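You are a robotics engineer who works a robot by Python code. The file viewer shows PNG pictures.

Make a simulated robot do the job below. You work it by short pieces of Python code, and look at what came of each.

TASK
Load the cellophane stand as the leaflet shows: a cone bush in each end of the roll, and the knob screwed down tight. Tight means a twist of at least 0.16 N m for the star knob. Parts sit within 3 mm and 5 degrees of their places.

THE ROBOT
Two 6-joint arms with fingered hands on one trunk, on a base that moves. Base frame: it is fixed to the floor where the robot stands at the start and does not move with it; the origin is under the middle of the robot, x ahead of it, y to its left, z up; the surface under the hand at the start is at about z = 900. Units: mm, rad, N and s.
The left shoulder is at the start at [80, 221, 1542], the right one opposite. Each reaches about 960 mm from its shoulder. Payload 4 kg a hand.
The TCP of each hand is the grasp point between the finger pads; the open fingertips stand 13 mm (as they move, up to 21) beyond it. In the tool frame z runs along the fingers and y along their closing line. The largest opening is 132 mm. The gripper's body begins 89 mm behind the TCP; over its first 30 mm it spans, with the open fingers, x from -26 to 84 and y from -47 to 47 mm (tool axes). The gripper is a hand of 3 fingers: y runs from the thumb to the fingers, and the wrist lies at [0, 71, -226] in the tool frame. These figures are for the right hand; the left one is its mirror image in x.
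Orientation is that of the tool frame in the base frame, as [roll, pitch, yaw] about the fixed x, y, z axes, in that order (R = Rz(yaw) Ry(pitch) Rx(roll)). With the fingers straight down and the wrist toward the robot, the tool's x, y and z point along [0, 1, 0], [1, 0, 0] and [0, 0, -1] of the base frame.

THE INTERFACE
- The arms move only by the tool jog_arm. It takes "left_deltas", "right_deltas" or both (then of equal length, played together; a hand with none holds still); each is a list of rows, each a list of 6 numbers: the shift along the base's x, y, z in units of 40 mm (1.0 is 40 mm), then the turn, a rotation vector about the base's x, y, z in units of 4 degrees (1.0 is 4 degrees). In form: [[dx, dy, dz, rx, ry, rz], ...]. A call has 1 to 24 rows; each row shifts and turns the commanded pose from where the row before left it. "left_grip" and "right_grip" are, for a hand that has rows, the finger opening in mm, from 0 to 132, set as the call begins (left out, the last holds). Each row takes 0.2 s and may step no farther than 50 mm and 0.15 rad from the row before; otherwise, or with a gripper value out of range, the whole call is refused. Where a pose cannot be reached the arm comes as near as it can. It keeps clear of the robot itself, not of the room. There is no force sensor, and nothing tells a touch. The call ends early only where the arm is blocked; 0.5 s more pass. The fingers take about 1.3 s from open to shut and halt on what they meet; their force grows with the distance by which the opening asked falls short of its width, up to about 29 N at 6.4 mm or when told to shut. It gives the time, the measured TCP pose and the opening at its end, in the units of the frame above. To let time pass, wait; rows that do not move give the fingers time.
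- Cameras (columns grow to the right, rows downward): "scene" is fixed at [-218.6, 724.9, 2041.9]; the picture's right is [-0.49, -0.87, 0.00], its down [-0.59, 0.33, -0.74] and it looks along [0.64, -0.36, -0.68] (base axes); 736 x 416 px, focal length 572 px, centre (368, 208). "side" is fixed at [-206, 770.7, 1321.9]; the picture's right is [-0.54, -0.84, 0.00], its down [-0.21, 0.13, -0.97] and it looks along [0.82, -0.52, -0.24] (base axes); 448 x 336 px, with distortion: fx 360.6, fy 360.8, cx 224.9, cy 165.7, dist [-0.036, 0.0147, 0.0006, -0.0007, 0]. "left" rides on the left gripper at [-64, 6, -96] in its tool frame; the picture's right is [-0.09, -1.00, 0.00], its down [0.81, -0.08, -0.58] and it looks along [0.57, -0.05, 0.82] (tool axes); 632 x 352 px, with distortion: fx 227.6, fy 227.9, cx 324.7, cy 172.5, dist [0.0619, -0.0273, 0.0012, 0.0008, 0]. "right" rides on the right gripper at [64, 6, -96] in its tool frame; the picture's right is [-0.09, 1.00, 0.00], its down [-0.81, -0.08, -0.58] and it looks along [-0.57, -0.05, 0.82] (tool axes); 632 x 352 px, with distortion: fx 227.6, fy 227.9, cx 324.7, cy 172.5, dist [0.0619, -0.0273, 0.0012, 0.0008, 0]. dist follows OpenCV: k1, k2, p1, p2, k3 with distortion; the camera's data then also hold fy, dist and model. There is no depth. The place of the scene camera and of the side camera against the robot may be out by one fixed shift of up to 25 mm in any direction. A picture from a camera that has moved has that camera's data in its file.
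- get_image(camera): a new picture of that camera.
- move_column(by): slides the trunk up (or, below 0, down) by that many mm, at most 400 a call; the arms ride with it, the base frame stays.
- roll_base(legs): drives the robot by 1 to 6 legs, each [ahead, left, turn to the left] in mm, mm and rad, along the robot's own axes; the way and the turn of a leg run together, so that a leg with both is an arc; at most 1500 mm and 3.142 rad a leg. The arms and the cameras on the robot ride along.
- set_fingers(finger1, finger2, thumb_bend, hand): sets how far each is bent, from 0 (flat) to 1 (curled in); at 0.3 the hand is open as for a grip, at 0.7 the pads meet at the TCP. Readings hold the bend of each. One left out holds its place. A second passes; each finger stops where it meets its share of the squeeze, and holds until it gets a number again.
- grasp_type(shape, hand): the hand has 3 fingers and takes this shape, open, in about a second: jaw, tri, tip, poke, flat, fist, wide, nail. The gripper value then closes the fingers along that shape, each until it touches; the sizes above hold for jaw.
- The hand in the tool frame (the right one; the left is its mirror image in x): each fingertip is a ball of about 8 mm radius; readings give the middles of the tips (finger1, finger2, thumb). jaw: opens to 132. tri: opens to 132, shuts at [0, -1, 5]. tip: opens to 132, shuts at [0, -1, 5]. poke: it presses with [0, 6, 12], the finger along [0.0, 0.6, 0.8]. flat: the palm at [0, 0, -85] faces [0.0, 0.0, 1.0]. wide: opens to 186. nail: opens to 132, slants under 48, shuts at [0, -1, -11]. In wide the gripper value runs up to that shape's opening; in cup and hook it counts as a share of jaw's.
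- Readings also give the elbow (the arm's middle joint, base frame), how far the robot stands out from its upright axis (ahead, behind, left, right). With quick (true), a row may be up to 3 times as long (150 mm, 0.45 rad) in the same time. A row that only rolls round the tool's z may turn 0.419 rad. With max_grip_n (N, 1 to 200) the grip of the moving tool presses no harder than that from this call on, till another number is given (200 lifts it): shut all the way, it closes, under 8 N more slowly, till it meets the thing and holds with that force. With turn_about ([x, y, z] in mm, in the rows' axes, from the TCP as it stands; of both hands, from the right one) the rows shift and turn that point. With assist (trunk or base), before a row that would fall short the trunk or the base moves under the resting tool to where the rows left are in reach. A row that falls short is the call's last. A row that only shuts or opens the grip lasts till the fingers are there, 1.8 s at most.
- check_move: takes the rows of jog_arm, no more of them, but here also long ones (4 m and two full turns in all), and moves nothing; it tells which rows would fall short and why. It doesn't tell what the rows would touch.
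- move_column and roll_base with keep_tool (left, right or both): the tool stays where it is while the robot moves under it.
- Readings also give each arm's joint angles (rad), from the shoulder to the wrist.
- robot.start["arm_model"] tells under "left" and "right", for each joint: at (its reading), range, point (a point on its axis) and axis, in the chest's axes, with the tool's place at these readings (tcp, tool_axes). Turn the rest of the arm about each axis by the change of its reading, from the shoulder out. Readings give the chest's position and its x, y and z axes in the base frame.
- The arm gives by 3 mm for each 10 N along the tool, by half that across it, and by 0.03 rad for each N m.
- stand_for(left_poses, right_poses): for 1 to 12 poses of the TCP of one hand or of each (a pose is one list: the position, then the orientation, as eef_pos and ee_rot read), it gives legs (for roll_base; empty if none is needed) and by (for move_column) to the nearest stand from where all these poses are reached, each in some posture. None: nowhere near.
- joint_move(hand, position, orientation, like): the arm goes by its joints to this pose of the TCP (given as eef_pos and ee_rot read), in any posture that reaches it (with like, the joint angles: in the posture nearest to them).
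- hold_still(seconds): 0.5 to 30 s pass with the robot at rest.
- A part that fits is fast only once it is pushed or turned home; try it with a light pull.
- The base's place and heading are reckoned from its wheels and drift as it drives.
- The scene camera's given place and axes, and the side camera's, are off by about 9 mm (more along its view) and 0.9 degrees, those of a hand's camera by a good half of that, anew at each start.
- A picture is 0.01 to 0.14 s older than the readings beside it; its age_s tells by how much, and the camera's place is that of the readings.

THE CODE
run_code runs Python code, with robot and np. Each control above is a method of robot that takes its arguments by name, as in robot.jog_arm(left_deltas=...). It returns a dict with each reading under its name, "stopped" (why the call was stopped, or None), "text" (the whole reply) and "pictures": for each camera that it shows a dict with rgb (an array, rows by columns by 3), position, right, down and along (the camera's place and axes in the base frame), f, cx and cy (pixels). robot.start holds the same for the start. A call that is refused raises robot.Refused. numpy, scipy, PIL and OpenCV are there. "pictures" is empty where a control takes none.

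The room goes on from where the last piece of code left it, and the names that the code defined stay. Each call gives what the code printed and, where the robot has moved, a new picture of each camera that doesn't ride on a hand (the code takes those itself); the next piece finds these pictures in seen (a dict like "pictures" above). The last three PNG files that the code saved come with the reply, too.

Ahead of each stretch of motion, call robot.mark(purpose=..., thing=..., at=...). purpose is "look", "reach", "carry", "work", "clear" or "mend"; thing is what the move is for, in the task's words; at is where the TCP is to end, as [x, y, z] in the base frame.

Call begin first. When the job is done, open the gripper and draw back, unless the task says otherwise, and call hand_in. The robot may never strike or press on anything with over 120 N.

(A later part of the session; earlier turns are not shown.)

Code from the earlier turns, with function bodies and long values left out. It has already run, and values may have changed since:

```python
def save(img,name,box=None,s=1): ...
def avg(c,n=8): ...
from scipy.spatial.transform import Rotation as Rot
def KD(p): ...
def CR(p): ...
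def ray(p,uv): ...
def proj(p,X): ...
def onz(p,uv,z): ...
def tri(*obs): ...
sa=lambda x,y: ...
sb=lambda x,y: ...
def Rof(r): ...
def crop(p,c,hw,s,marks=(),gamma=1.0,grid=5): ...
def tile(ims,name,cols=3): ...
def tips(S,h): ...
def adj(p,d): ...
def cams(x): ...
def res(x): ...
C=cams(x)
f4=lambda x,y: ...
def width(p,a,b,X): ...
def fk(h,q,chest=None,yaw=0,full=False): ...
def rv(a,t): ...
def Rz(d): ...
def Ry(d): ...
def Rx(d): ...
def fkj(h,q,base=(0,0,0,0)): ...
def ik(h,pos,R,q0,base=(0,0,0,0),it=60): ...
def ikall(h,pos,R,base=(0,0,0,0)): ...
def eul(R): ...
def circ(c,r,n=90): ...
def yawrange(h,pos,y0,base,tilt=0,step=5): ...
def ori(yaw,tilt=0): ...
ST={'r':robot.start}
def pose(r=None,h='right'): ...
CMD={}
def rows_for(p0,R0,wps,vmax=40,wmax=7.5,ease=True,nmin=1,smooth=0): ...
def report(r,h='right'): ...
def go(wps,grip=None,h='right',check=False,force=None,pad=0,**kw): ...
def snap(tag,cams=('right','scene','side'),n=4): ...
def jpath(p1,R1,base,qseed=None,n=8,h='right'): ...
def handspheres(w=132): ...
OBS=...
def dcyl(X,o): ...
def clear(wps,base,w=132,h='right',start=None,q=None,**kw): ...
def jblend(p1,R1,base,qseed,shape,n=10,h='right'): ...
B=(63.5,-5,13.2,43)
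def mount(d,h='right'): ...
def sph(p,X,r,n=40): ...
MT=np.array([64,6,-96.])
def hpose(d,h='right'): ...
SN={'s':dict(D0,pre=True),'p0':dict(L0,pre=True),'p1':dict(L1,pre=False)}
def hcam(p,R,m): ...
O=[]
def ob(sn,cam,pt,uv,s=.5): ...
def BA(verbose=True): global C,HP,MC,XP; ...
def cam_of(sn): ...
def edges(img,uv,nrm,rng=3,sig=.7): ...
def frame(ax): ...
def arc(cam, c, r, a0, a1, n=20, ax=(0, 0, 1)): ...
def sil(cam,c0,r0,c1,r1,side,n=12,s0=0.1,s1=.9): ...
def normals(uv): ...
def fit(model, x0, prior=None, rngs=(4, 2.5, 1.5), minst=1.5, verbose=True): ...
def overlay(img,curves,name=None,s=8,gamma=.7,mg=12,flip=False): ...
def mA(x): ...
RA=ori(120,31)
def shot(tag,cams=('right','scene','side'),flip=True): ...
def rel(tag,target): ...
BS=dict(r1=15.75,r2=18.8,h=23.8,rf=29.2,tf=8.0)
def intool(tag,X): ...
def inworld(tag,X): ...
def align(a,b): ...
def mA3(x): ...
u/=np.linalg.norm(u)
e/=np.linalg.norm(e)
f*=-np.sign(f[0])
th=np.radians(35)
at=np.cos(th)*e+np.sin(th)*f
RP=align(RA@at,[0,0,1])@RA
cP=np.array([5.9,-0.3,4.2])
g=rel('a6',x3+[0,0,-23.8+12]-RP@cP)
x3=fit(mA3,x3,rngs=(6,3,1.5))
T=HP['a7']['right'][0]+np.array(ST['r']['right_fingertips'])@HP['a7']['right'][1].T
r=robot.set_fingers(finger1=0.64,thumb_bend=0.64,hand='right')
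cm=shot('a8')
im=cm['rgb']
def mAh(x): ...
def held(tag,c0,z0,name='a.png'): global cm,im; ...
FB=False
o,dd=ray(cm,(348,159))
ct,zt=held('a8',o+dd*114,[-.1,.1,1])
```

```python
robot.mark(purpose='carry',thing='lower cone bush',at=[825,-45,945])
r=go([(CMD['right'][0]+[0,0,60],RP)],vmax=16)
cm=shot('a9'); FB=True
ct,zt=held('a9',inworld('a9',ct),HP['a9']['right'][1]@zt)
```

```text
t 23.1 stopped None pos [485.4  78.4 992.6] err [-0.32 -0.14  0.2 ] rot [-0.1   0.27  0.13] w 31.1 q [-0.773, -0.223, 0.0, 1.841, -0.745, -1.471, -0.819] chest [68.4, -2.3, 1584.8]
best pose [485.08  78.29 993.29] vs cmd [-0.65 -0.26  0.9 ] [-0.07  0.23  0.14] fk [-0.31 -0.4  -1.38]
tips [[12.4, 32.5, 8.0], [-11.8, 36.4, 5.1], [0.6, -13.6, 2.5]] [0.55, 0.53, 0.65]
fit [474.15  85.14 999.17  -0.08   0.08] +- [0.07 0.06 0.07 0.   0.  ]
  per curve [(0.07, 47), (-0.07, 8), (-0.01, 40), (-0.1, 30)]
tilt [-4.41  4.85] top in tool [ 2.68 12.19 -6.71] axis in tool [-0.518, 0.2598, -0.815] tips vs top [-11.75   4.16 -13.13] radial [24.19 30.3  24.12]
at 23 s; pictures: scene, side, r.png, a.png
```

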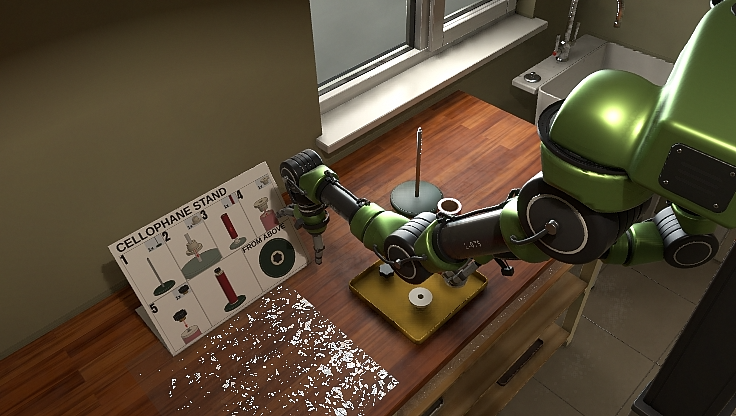

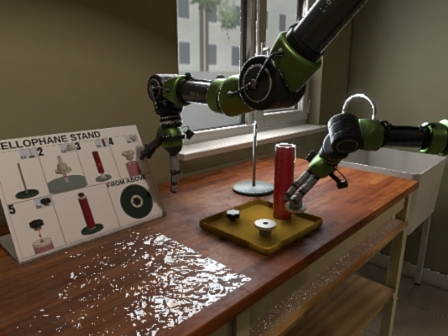

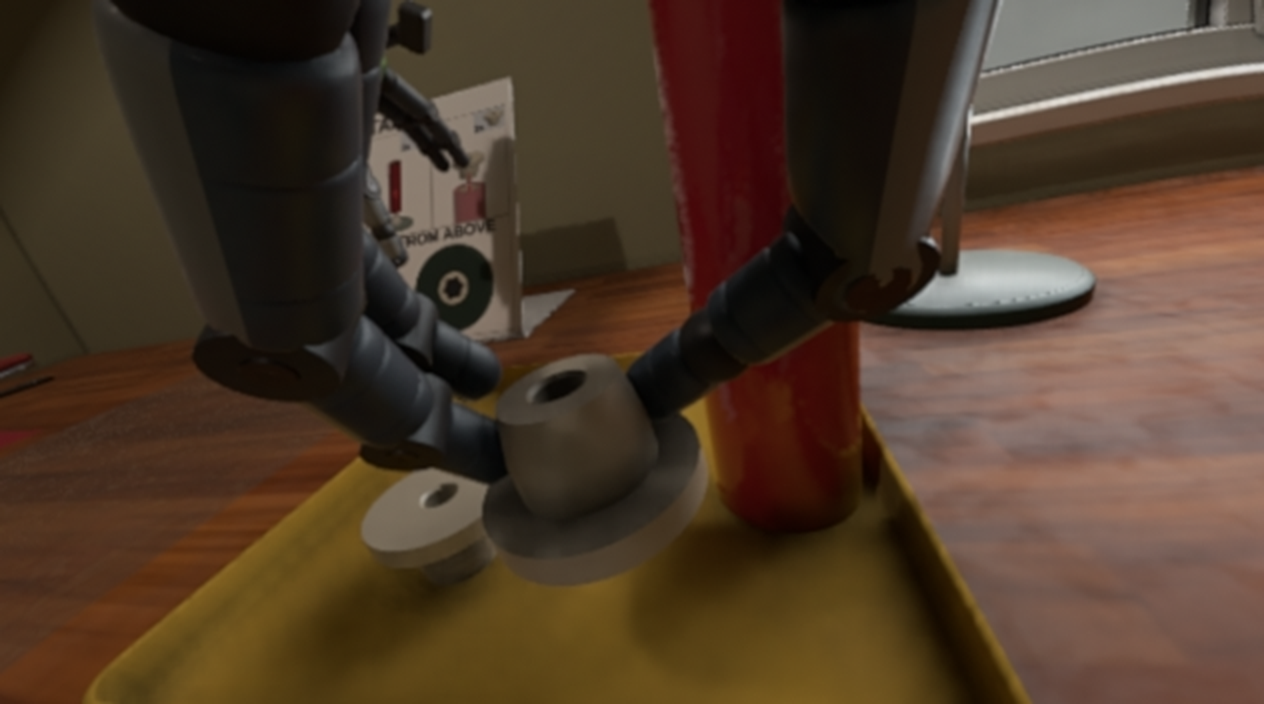

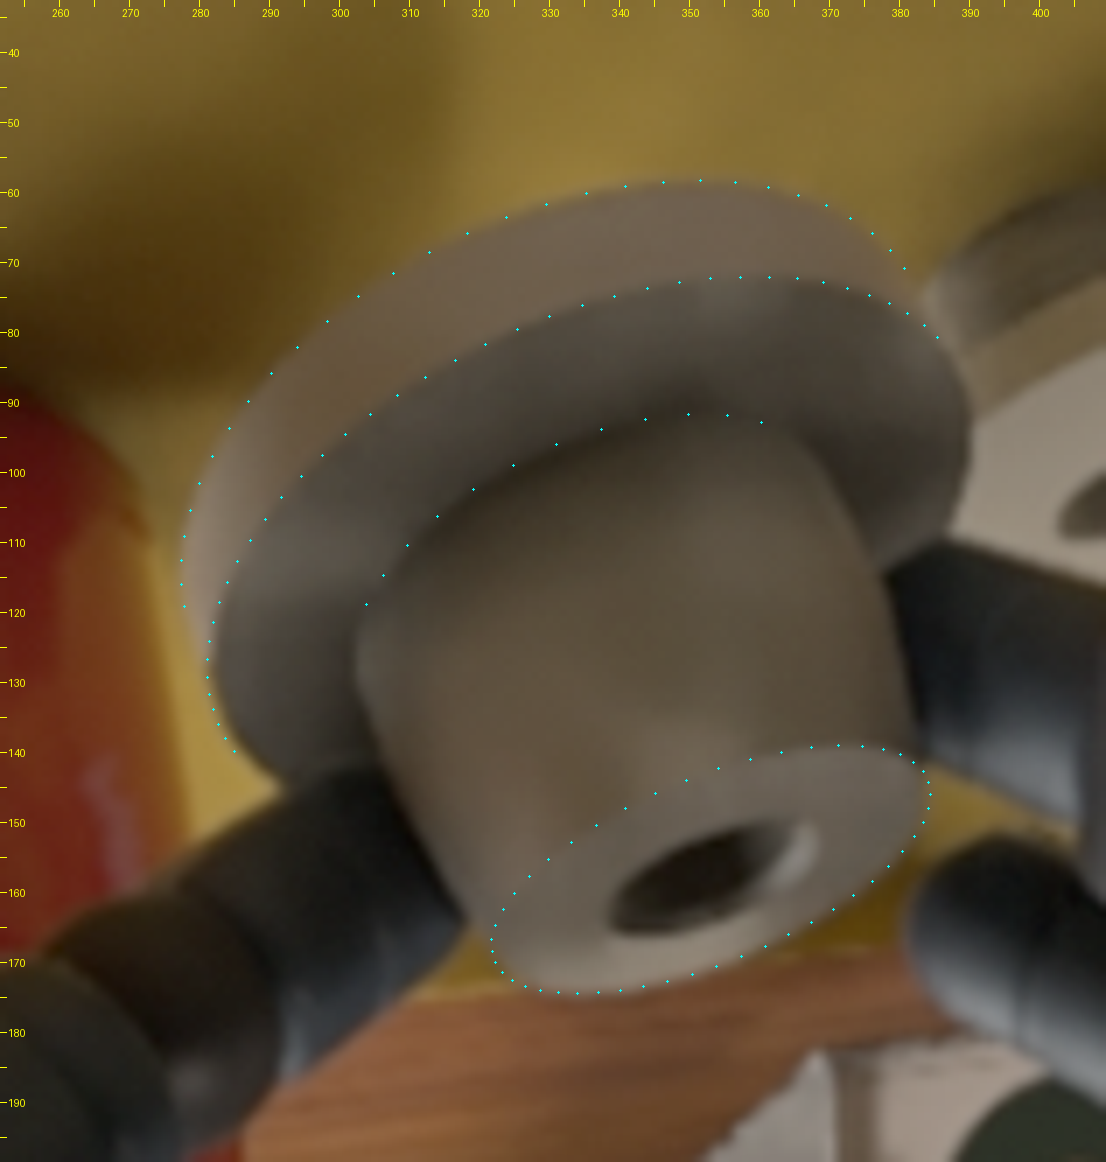

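```python
tc=hcam(np.zeros(3),np.eye(3),MC)
def onx(uv,x):
    o,d=ray(tc,uv); return o+d*(x-o[0])/d[0]
raw=lambda x,y:(631-(x/2-.5),351-(y/2-.5))
print('knuckle',onx(raw(218,352),21),'inner edge',onx(raw(328,290),12),onx(raw(347,80),12),onx(raw(358,5),12),'outer',onx(raw(85,40),14))
RI=align(Rz(8)@RP@zt,[0,0,1])@Rz(8)@RP
rod=XP['rodtop'].copy()
def tcp_for(top,R,ct): return np.array(top)-R@ct
OBS['roll']=([564,51],29,901,1125); OBS['rod']=(rod[:2],6,901,1160); OBS['stand']=(rod[:2],79,901,916); OBS.pop('A',None)
v=RI@(MT-ct); v[2]=0; v/=np.linalg.norm(v); print('toward camera',v)
pa=tcp_for(rod+[0,0,32+22],RI,ct)
wp=[([490,20,1075],RP),([560,-60,1170],RI),([700,-75,1212],RI),(pa+v*45,RI)]
clear(wp,B,50,smooth=1); go(wp,check=True,smooth=1)
clear([(pa,RI),(tcp_for([*rod[:2],948],RI,ct),RI)],B,50,start=wp[-1],q=[-.07,.44,0,1.6,-.5,-1.4,-1.7])
```

```text
knuckle [ 21.    52.   -50.29] inner edge [ 12.    40.13 -51.5 ] [ 12.    24.91 -78.64] [ 12.    21.3  -84.42] outer [ 14.    43.43 -83.38]
toward camera [-0.67 -0.74  0.  ]
clearance {'roll': 21, 'rod': 52, 'stand': 256, 'B': 58, 'knob': 146, 'table': 73} unreached [] of 28 q end [ 0.1   0.45  0.    1.67 -0.18 -1.49 -1.88]
14 rows every row is in reach
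right fingertips at the last pose, as now bent (base frame): [[782.0, -53.0, 1201.0], [796.0, -41.0, 1218.0], [816.0, -85.0, 1201.0]]
clearance {'roll': 112, 'rod': 7, 'stand': 2, 'B': 323, 'knob': 254, 'table': 17} unreached [] of 19 q end [ 0.05  0.56  0.    0.7  -0.35 -0.66 -1.57]
at 23 s; pictures: scene, side
```

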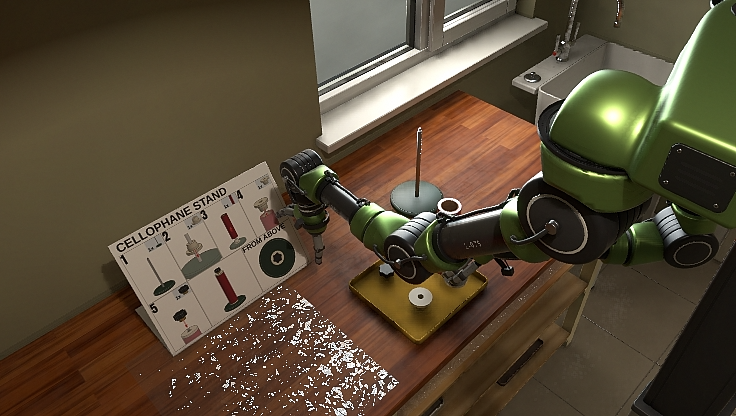

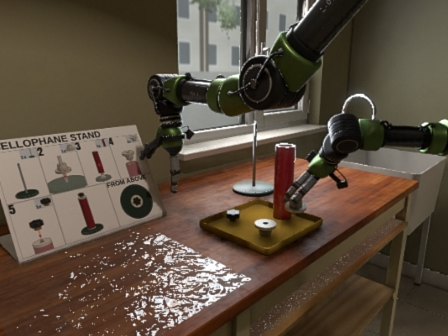

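```python
EXTRA=[]
_hs=handspheres
def handspheres(w=132):
    y=w/2+8; Sx=[]
    for x,sg in [(12,1),(-12,1),(0,-1)]:
        K_=np.array([[y,5,8],[y*.75+24,-18,9],[y*.55+33,-50,12],[33,-87,12]])
        for t in np.linspace(0,3,10):
            k=[np.interp(t,range(4),K_[:,j]) for j in range(3)]; Sx.append([x,sg*k[0],k[1],k[2]])
    Sx+=[[0,20,-113,28],[0,-20,-113,28],[0,0,-140,40],[0,26,-172,45],[0,71,-226,62],[70,6,-103,17]]
    return np.array(Sx+EXTRA,float)
EXTRA=[[*(ct-28*zt),30]]
p1=tcp_for([*(rod[:2]+v[:2]*80),1145],RI,ct); print(p1)
wp=[([478,25,1040],RP),([530,-70,1095],RI),([660,-105,1130],RI),(p1,RI)]
clear(wp,B,50,smooth=1); go(wp,check=True,smooth=1,vmax=32)
```

```text
[ 784.31 -102.33 1137.75]
clearance {'roll': 23, 'rod': 44, 'stand': 171, 'B': 40, 'knob': 134, 'table': 39} unreached [] of 26 q end [ 0.15  0.32  0.    1.66 -0.16 -1.34 -1.89]
16 rows every row is in reach
right fingertips at the last pose, as now bent (base frame): [[758.0, -79.0, 1133.0], [772.0, -67.0, 1149.0], [792.0, -111.0, 1132.0]]
at 23 s; pictures: scene, side
```

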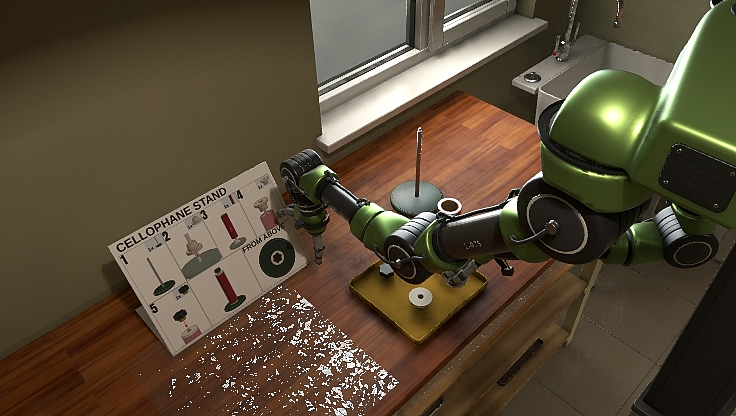

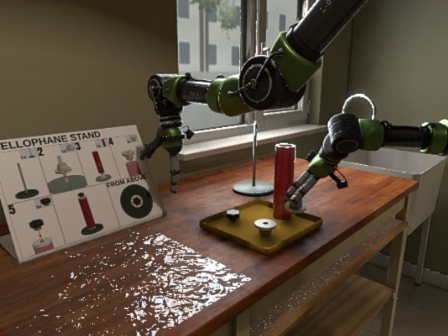

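```python
wp=[([462,25,1035],RP),([505,-80,1090],RI),([650,-125,1130],RI),(p1,RI)]
clear(wp,B,50,smooth=1)
r=go(wp,smooth=1,vmax=32)
cm=shot('b1')
ct,zt=held('b1',inworld('b1',ct),HP['b1']['right'][1]@zt)
uv=proj(cm,rod)[0]; print(uv); crop(cm,uv+[0,-15],(40,45),10,[uv],.8).save('b.png')
```

```text
clearance {'roll': 23, 'rod': 44, 'stand': 171, 'B': 40, 'knob': 134, 'table': 39} unreached [] of 28 q end [ 0.15  0.32  0.    1.66 -0.16 -1.34 -1.89]
t 27.0 stopped None pos [ 784.1 -101.8 1137.8] err [-0.21  0.53  0.05] rot [-0.01  0.22 -0.07] w 31.2 q [0.148, 0.318, 0.0, 1.665, -0.161, -1.347, -1.89] chest [70.8, -3.2, 1584.6]
best pose [ 784.31 -101.47 1137.93] vs cmd [0.01 0.86 0.18] [ 0.    0.21 -0.11] fk [-1.37  0.51  0.38]
tips [[12.2, 31.9, 7.2], [-11.8, 36.4, 5.1], [0.6, -13.6, 2.5]] [0.55, 0.53, 0.65]
fit [ 772.47  -96.91 1144.95   -0.02   -0.01] +- [0.07 0.07 0.06 0.   0.  ]
  per curve [(0.05, 47), (0.27, 11), (-0.14, 35), (0.02, 28)]
tilt [-1.05 -0.45] top in tool [ 3.46 12.31 -6.83] axis in tool [-0.4981, 0.2668, -0.8251] tips vs top [-10.71   4.18 -13.19] radial [23.29 30.63 24.35]
[371.72 213.37]
at 27 s; pictures: scene, side, r.png, a.png, b.png
```

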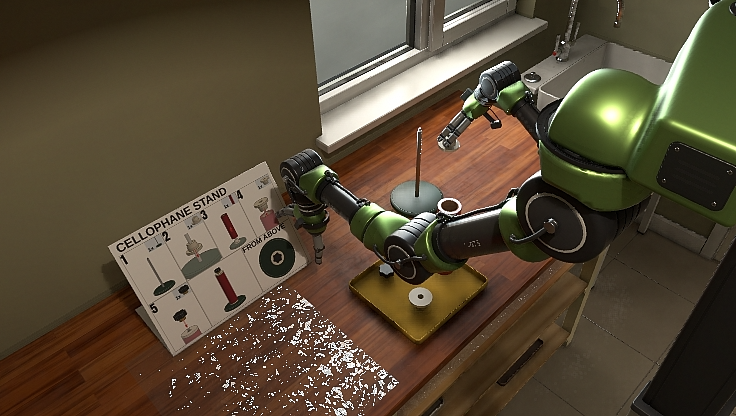

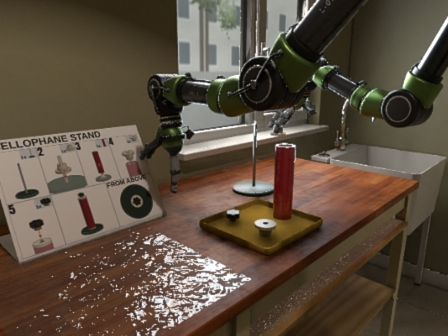

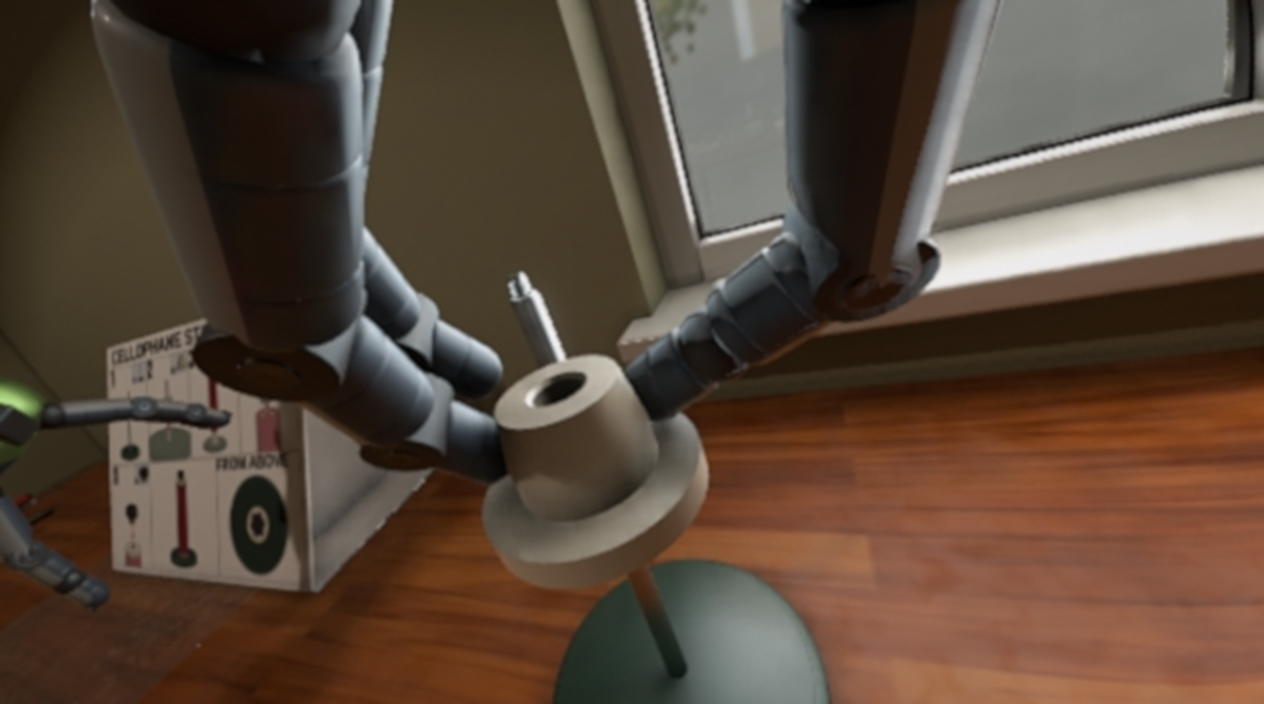

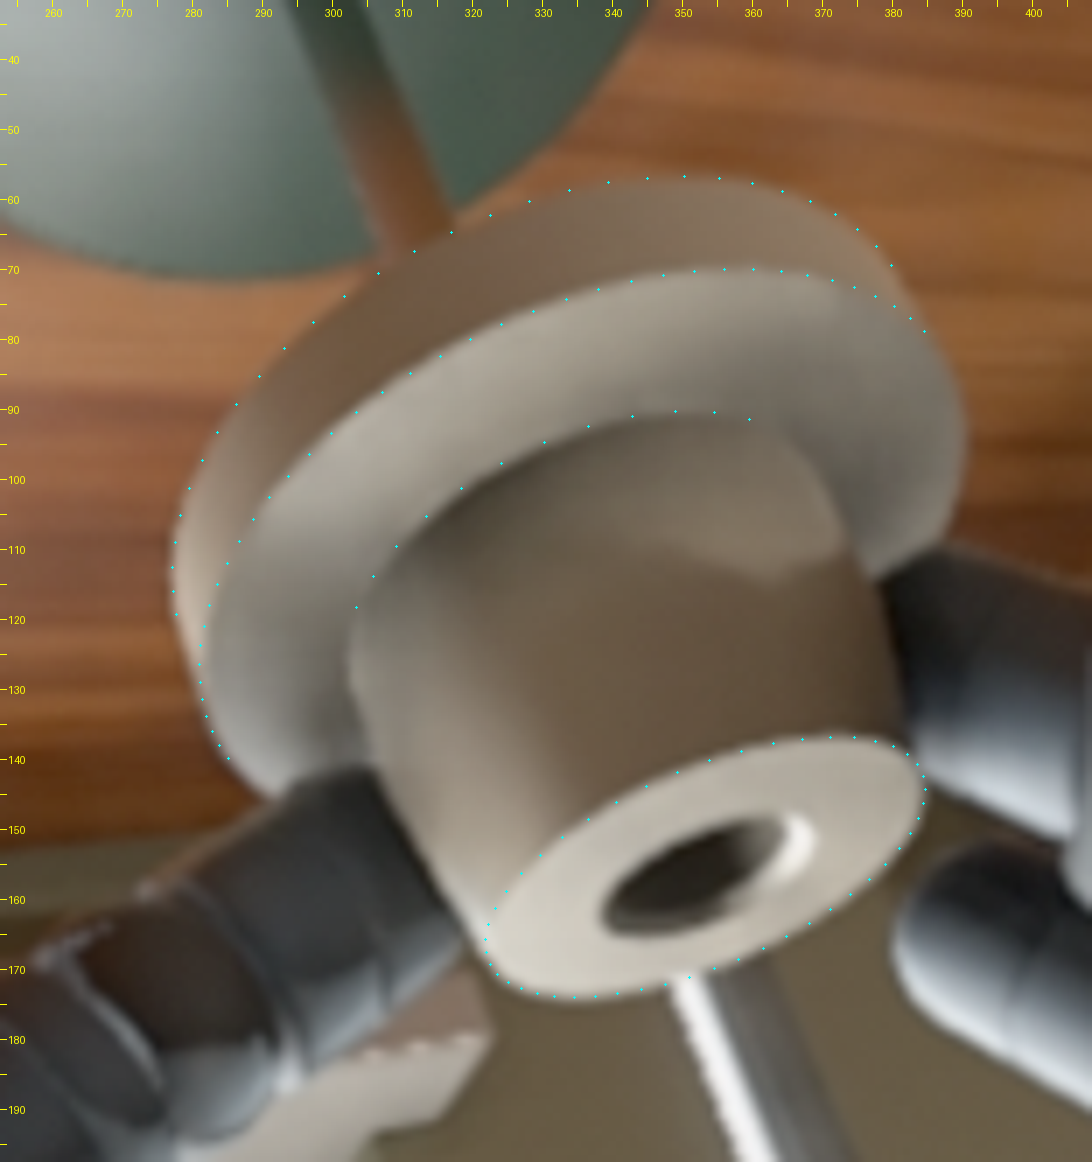

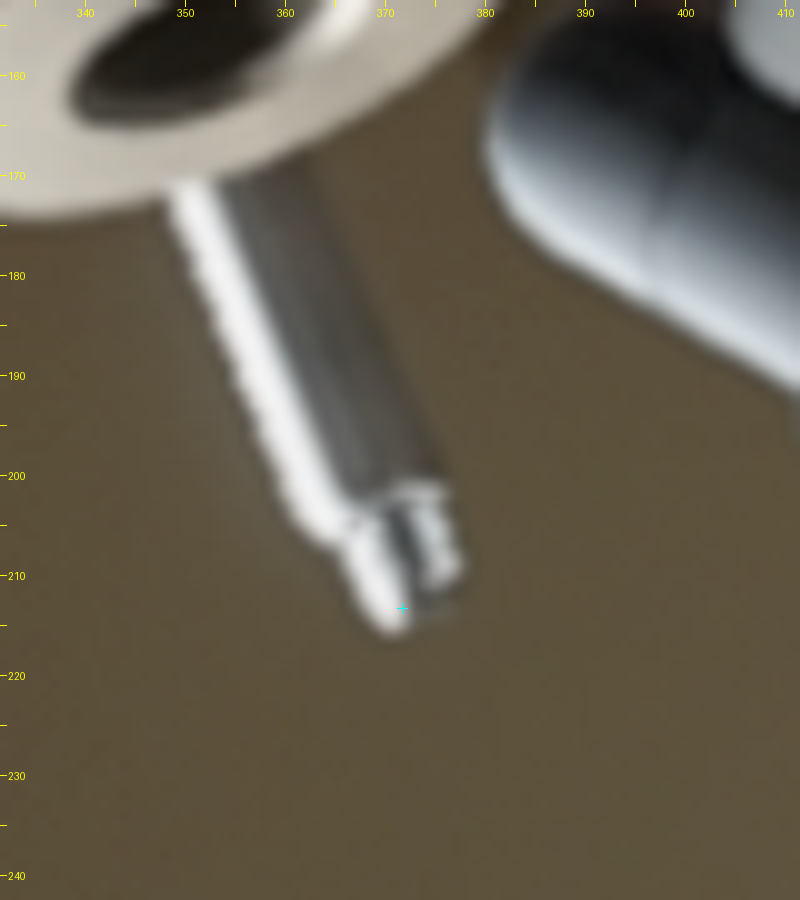

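```python
def star(tag):
    c=cam_of(tag); uv=proj(c,XP['lf_star'])[0]; g=c['rgb'].astype(float).mean(2); r=12*c['f']/np.linalg.norm(XP['lf_star']-c['position'])
    yy,xx=np.mgrid[:g.shape[0],:g.shape[1]]
    for i in range(6):
        m=(xx-uv[0])**2+(yy-uv[1])**2<(2.0*r)**2; w=np.clip(g-(np.percentile(g[m],20)+12),0,None)*m; uv=np.array([(w*xx).sum(),(w*yy).sum()])/w.sum()
    return uv
ims=[]
for t in ['p1','a1','a2','a6','a7','a9','b1']:
    uv=star(t); print(t,uv,proj(cam_of(t),XP['lf_star'])[0]); ims.append(crop(cam_of(t),uv,14,10,[uv],.7))
ims.append(crop(cam_of('b1'),proj(cam_of('b1'),XP['rodbase'])[0],14,10,[proj(cam_of('b1'),XP['rodbase'])],.7))
tile(ims,'a.png',4)
```

```text
p1 [403.37 214.37] [403.35 214.24]
a1 [412.16 243.14] [411.51 243.45]
a2 [417.13 255.84] [417.2  256.21]
a6 [426.21 286.57] [424.93 286.9 ]
a7 [414.38 236.09] [413.56 235.95]
a9 [404.75 207.5 ] [404.06 206.98]
b1 [502.56  89.79] [502.14  89.75]
at 27 s; pictures: a.png
```

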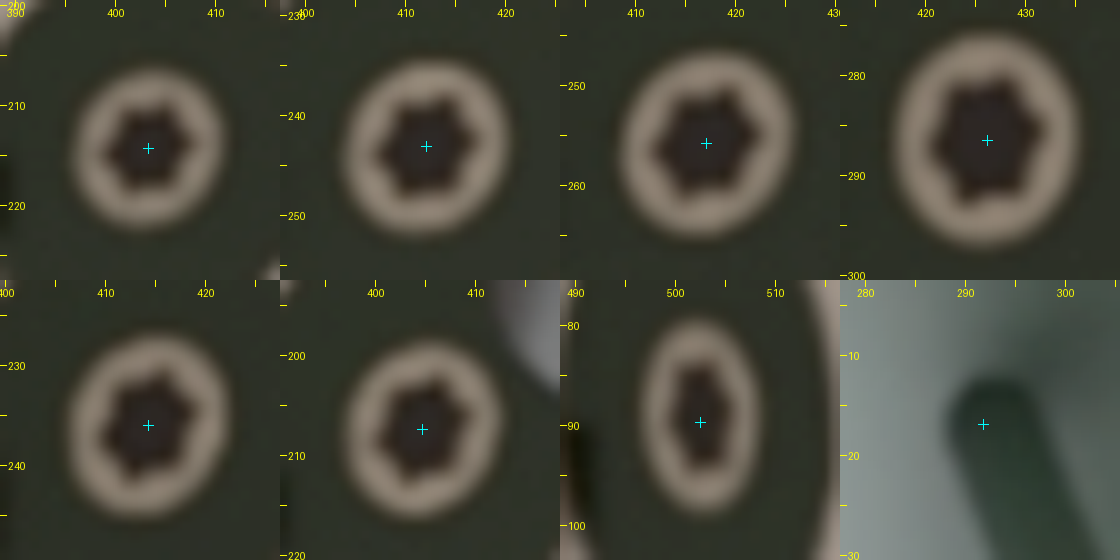

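```python
for t in ['a1','a2','a6','a7','a9','b1']: ob(t,'right','lf_star',star(t),.3)
ob('b1','right','rodbase',(292.9,16.7),.5); ob('b1','right','rodtop',(373.7,213.6),.6)
ob('a1','right','A',proj(cam_of('a1'),[481.74,78.66,935.9])[0],.4); ob('a2','right','A',proj(cam_of('a2'),[481.05,77.52,935.9])[0],.4)
ALL=SN; used={o[0] for o in O}
def BA2():
    global SN,HP
    old=dict(HP); full=SN; SN={k:v for k,v in full.items() if k in {o[0] for o in O}}
    try: BA()
    finally: SN=full
    old.update(HP); HP=old
BA2()
ct,zt=held('b1',inworld('b1',ct),HP['b1']['right'][1]@zt)
rod=XP['rodtop'].copy()
def place(tag,top,yawfix=0):
    # command that brings the held part's reference point to `top` with its axis upright
    p,R=HP[tag]['right']; Q=Rz(yawfix)@align(R@zt,[0,0,1]); c=SN[tag]['cmd']
    return c[0]+(np.array(top)-Q@R@ct)-p, Q@c[1]
p2,R2=place('b1',rod+[0,0,32+32]); print(p2)
wp=[(p2+v*50+[0,0,-12],R2),(p2,R2)]
clear(wp,B,50,smooth=1)
```

```text
cost 20.065061597754287 mount [-2.32 -2.34 -3.85  0.   -0.35 -0.16] +- [0.64 0.69 0.83 0.16 0.14 0.15] drift [-1.11  1.27  0.01]
A [480.38  77.17 936.48] +- [0.94 0.68 0.75]
bushB top [491.38 173.04 937.54] +- [2.16 1.76 2.15]
knobtop [617.23 194.22 930.61] +- [1.28 0.93 1.08]
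lf_bl [661.66 748.95 903.31] +- [2.69 1.58 1.95]
lf_br [764.13 341.42 903.43] +- [2.2  1.34 1.8 ]
lf_star [772.01 431.5  960.32] +- [1.56 1.12 1.28]
lf_tr [ 904.41  378.23 1164.92] +- [2.51 1.43 1.62]
rodbase [826.14 -37.41 916.5 ] +- [1.08 1.05 1.28]
rodtop [ 826.18  -37.36 1160.07] +- [1.08 1.06 0.87]
rolltop [ 563.21   51.4  1125.15] +- [2.19 1.93 1.73]
tray left [632.14 297.22 917.18] +- [5.94 3.49 5.34]
tray near [398.11 240.95 920.77] +- [4.25 3.55 4.78]
tray right [459.65 -12.18 918.68] +- [4.83 5.19 5.35]
fit [ 772.39  -97.02 1144.7    -0.02   -0.01] +- [0.07 0.07 0.06 0.   0.  ]
  per curve [(0.03, 47), (0.26, 11), (-0.15, 35), (0.02, 28)]
tilt [-1.08 -0.53] top in tool [ 3.59 12.19 -6.87] axis in tool [-0.4971, 0.2656, -0.826] tips vs top [-10.67   4.19 -13.1 ] radial [23.38 30.8  24.3 ]
Traceback (most recent call last):
  File "code38", line 19, in <module>
    p2,R2=place('b1',rod+[0,0,32+32]); print(p2)
          ~~~~~^^^^^^^^^^^^^^^^^^^^^^
  File "code38", line 17, in place
    p,R=HP[tag]['right']; Q=Rz(yawfix)@align(R@zt,[0,0,1]); c=SN[tag]['cmd']
                                                              ~~~~~~~^^^^^^^
KeyError: 'cmd'
at 27 s; pictures: a.png
```

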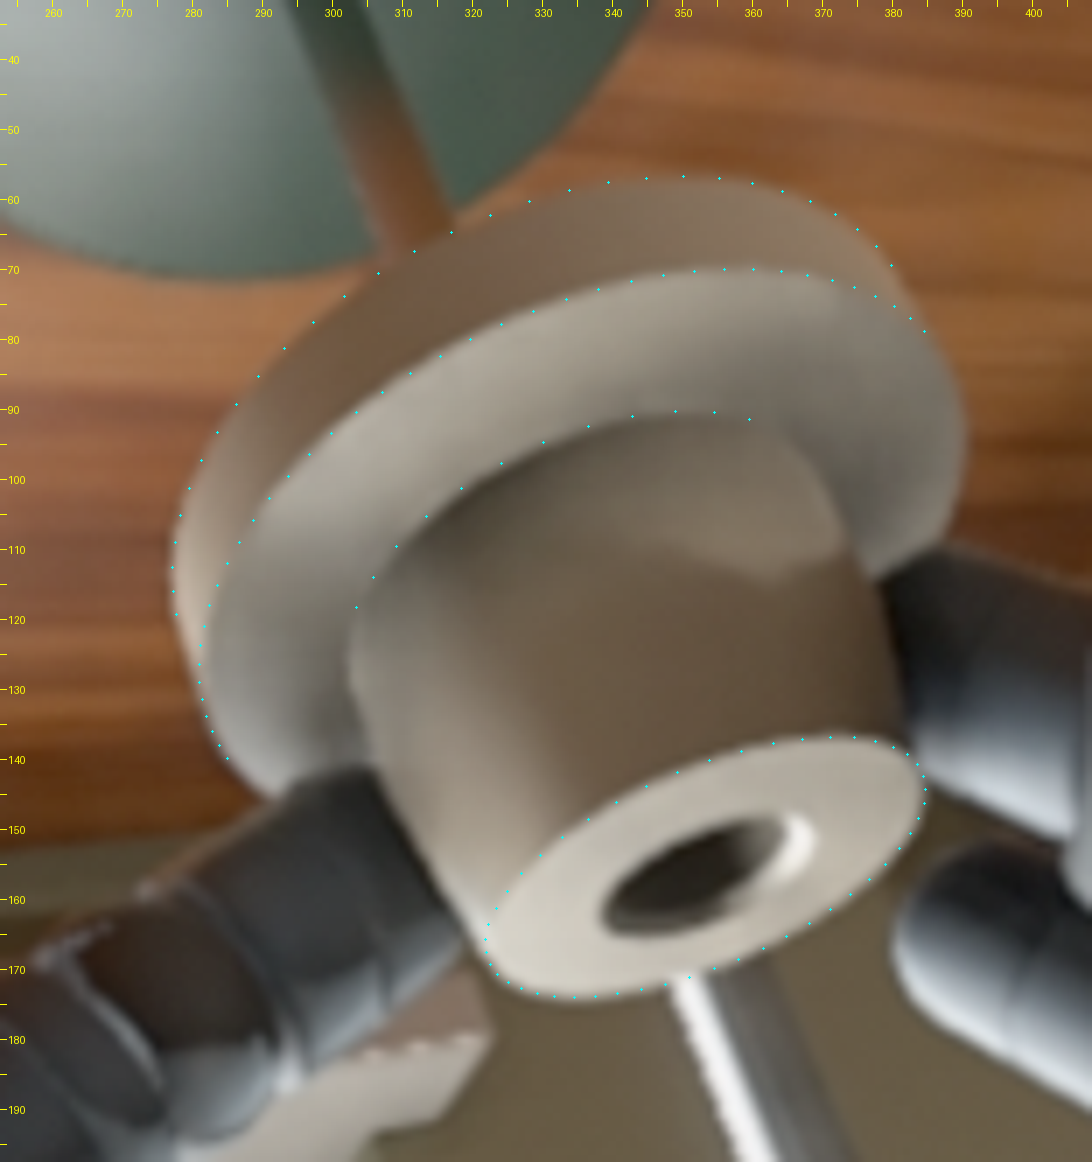

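```python
def place(tag,top,yawfix=0):
    p,R=HP[tag]['right']; Q=Rz(yawfix)@align(R@zt,[0,0,1]); c=CMD['right']
    return c[0]+(np.array(top)-Q@R@ct)-p, Q@c[1]
tc=hcam(np.zeros(3),np.eye(3),MC)
print(proj(tc,[ct-zt*(32+g) for g in (25,30,35,40,45)]))
p2,R2=place('b1',rod+[0,0,32+36]); print(p2)
wp=[(p2+v*52+[0,0,-22],R2),(p2,R2)]
clear(wp,B,50,smooth=1)
r=go(wp,smooth=1,vmax=22)
cm=shot('b2')
ct,zt=held('b2',inworld('b2',ct),HP['b2']['right'][1]@zt)
uv=proj(cm,[rod,inworld('b2',ct-zt*68)]); print(uv); crop(cm,uv[0]+[0,-5],(35,35),12,[uv],.8).save('b.png')
```

```text
[[317.75  74.13]
 [315.19  68.08]
 [312.7   62.2 ]
 [310.27  56.46]
 [307.91  50.88]]
[ 837.96  -42.74 1220.94]
clearance {'roll': 185, 'rod': 9, 'stand': 171, 'B': 371, 'knob': 329, 'table': 186} unreached [] of 9 q end [ 0.05  0.57  0.    1.53 -0.22 -1.49 -1.83]
t 29.2 stopped None pos [ 838.2  -40.4 1221.8] err [0.24 2.34 0.86] rot [-0.14  0.16 -0.12] w 31.2 q [0.044, 0.564, 0.0, 1.538, -0.225, -1.497, -1.827] chest [70.9, -3.1, 1584.6]
best pose [ 838.67  -40.28 1221.81] vs cmd [0.71 2.46 0.86] [-0.07  0.09 -0.2 ] fk [-1.13  0.49  1.02]
tips [[12.2, 31.9, 7.2], [-11.8, 36.4, 5.1], [0.6, -13.6, 2.5]] [0.55, 0.53, 0.65]
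fit [ 826.91  -35.87 1228.86    0.      0.  ] +- [0.06 0.07 0.07 0.   0.  ]
  per curve [(0.01, 47), (0.36, 12), (-0.1, 34), (-0.05, 28)]
tilt [0.   0.03] top in tool [ 3.64 12.12 -6.87] axis in tool [-0.4984, 0.2642, -0.8257] tips vs top [-10.66   4.23 -13.01] radial [23.42 30.87 24.28]
[[310.35  58.05]
 [312.22  60.78]]
at 29 s; pictures: scene, side, r.png, a.png, b.png
```

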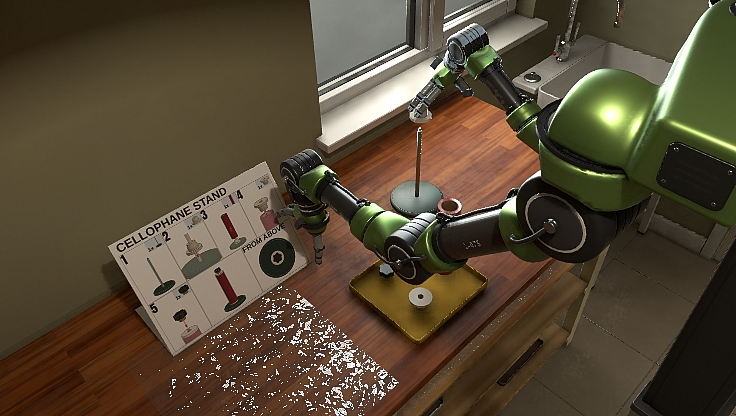

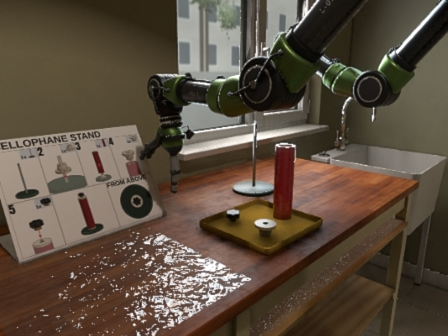

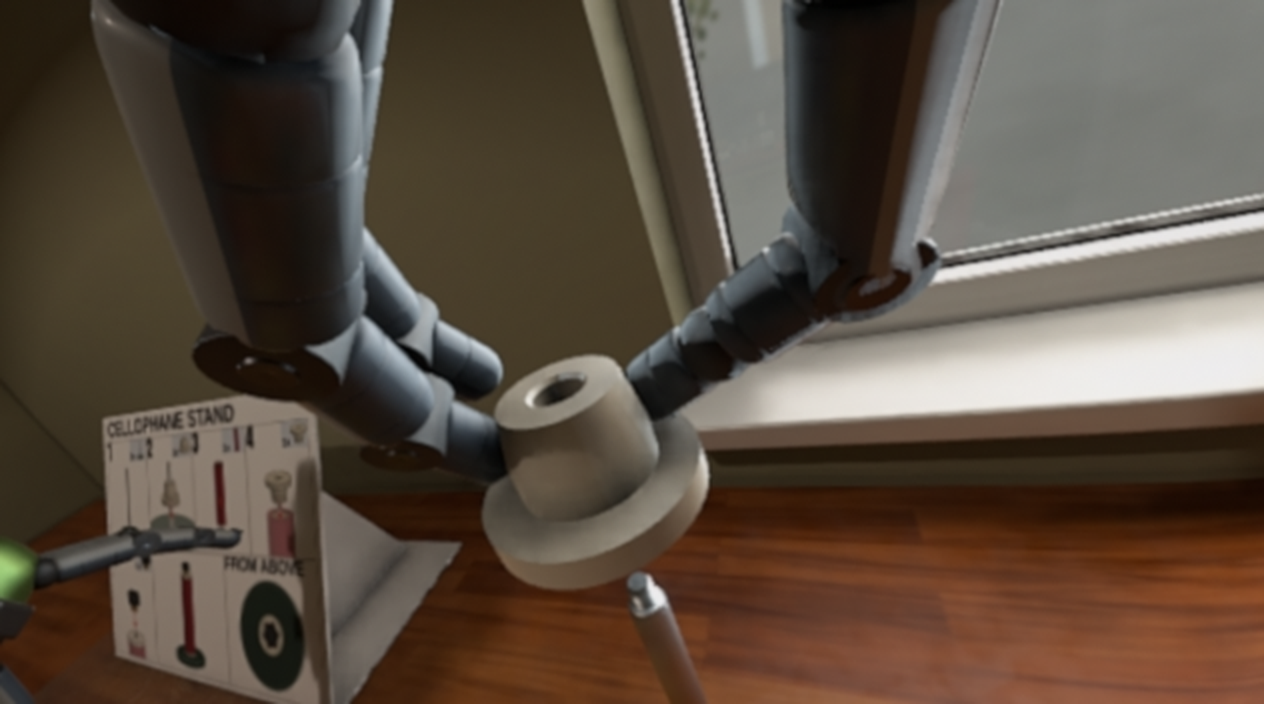

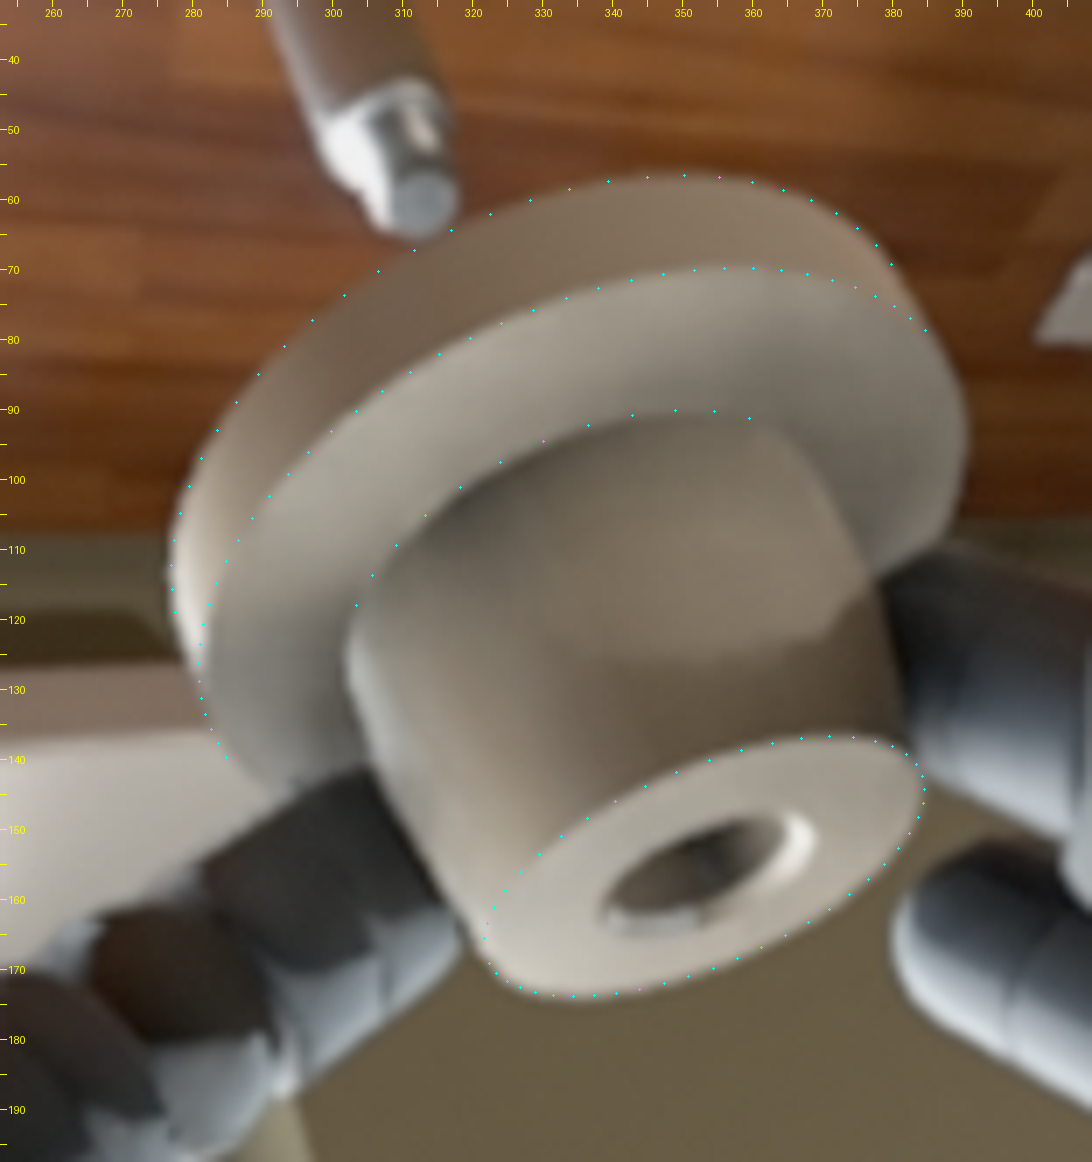

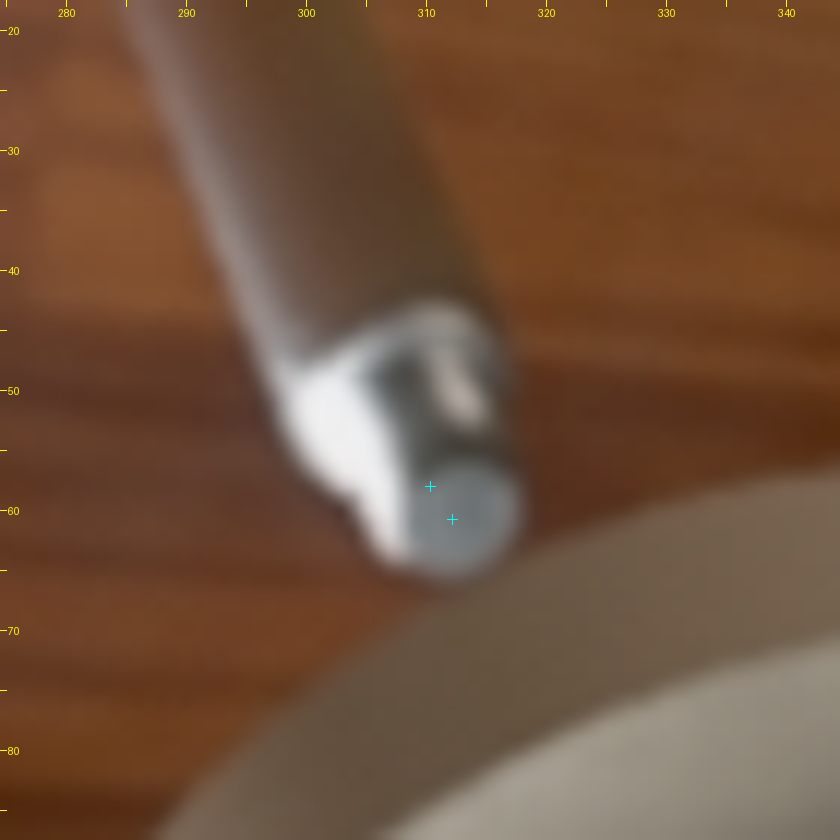

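```python
ob('b2','right','rodtop',(312.2,60.6),.4); ob('b2','right','lf_star',star('b2'),.4)
BA2()
ct,zt=held('b2',inworld('b2',ct),HP['b2']['right'][1]@zt); rod=XP['rodtop'].copy()
print('bush bottom - rod',inworld('b2',ct-32*zt)-rod)
sc=dict(C['scene'],rgb=SN['b2']['scene']['rgb']); bb=inworld('b2',ct-32*zt)
crop(sc,proj(sc,rod)[0]+[0,-6],(24,24),20,[arc(sc,bb,29.2,-100,100,20),arc(sc,bb+[0,0,8],29.2,-180,180,40),proj(sc,[rod,rod-[0,0,8],rod-[0,0,40]])],.8).save('b.png')
```

```text
cost 21.015588655667816 mount [-2.12 -2.56 -3.95 -0.04 -0.4  -0.22] +- [0.62 0.67 0.81 0.15 0.12 0.13] drift [-0.81  1.08  0.04]
A [480.55  77.23 936.43] +- [0.93 0.68 0.74]
bushB top [491.46 173.12 937.58] +- [2.16 1.76 2.15]
knobtop [617.23 194.49 930.78] +- [1.26 0.9  1.06]
lf_bl [661.   749.23 903.66] +- [2.62 1.51 1.92]
lf_br [763.88 341.89 903.77] +- [2.16 1.29 1.76]
lf_star [771.51 431.87 960.79] +- [1.41 1.03 1.2 ]
lf_tr [ 903.93  378.79 1165.33] +- [2.41 1.35 1.57]
rodbase [826.54 -36.76 916.5 ] +- [0.89 0.9  1.22]
rodtop [ 826.59  -36.67 1160.54] +- [0.87 0.9  0.79]
rolltop [ 563.37   51.5  1125.17] +- [2.18 1.93 1.72]
tray left [632.03 297.49 917.35] +- [5.94 3.47 5.33]
tray near [398.12 240.91 920.78] +- [4.26 3.55 4.77]
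tray right [459.99 -12.17 918.62] +- [4.83 5.18 5.35]
fit [ 826.67  -36.56 1228.52   -0.     -0.  ] +- [0.06 0.07 0.07 0.   0.  ]
  per curve [(0.02, 47), (0.37, 12), (-0.1, 34), (-0.05, 28)]
tilt [-0.06 -0.04] top in tool [ 3.77 12.04 -7.02] axis in tool [-0.4974, 0.2641, -0.8263] tips vs top [-10.7    4.16 -13.06] radial [23.52 31.07 24.24]
bush bottom - rod [ 0.11  0.13 35.98]
at 29 s; pictures: a.png, b.png
```

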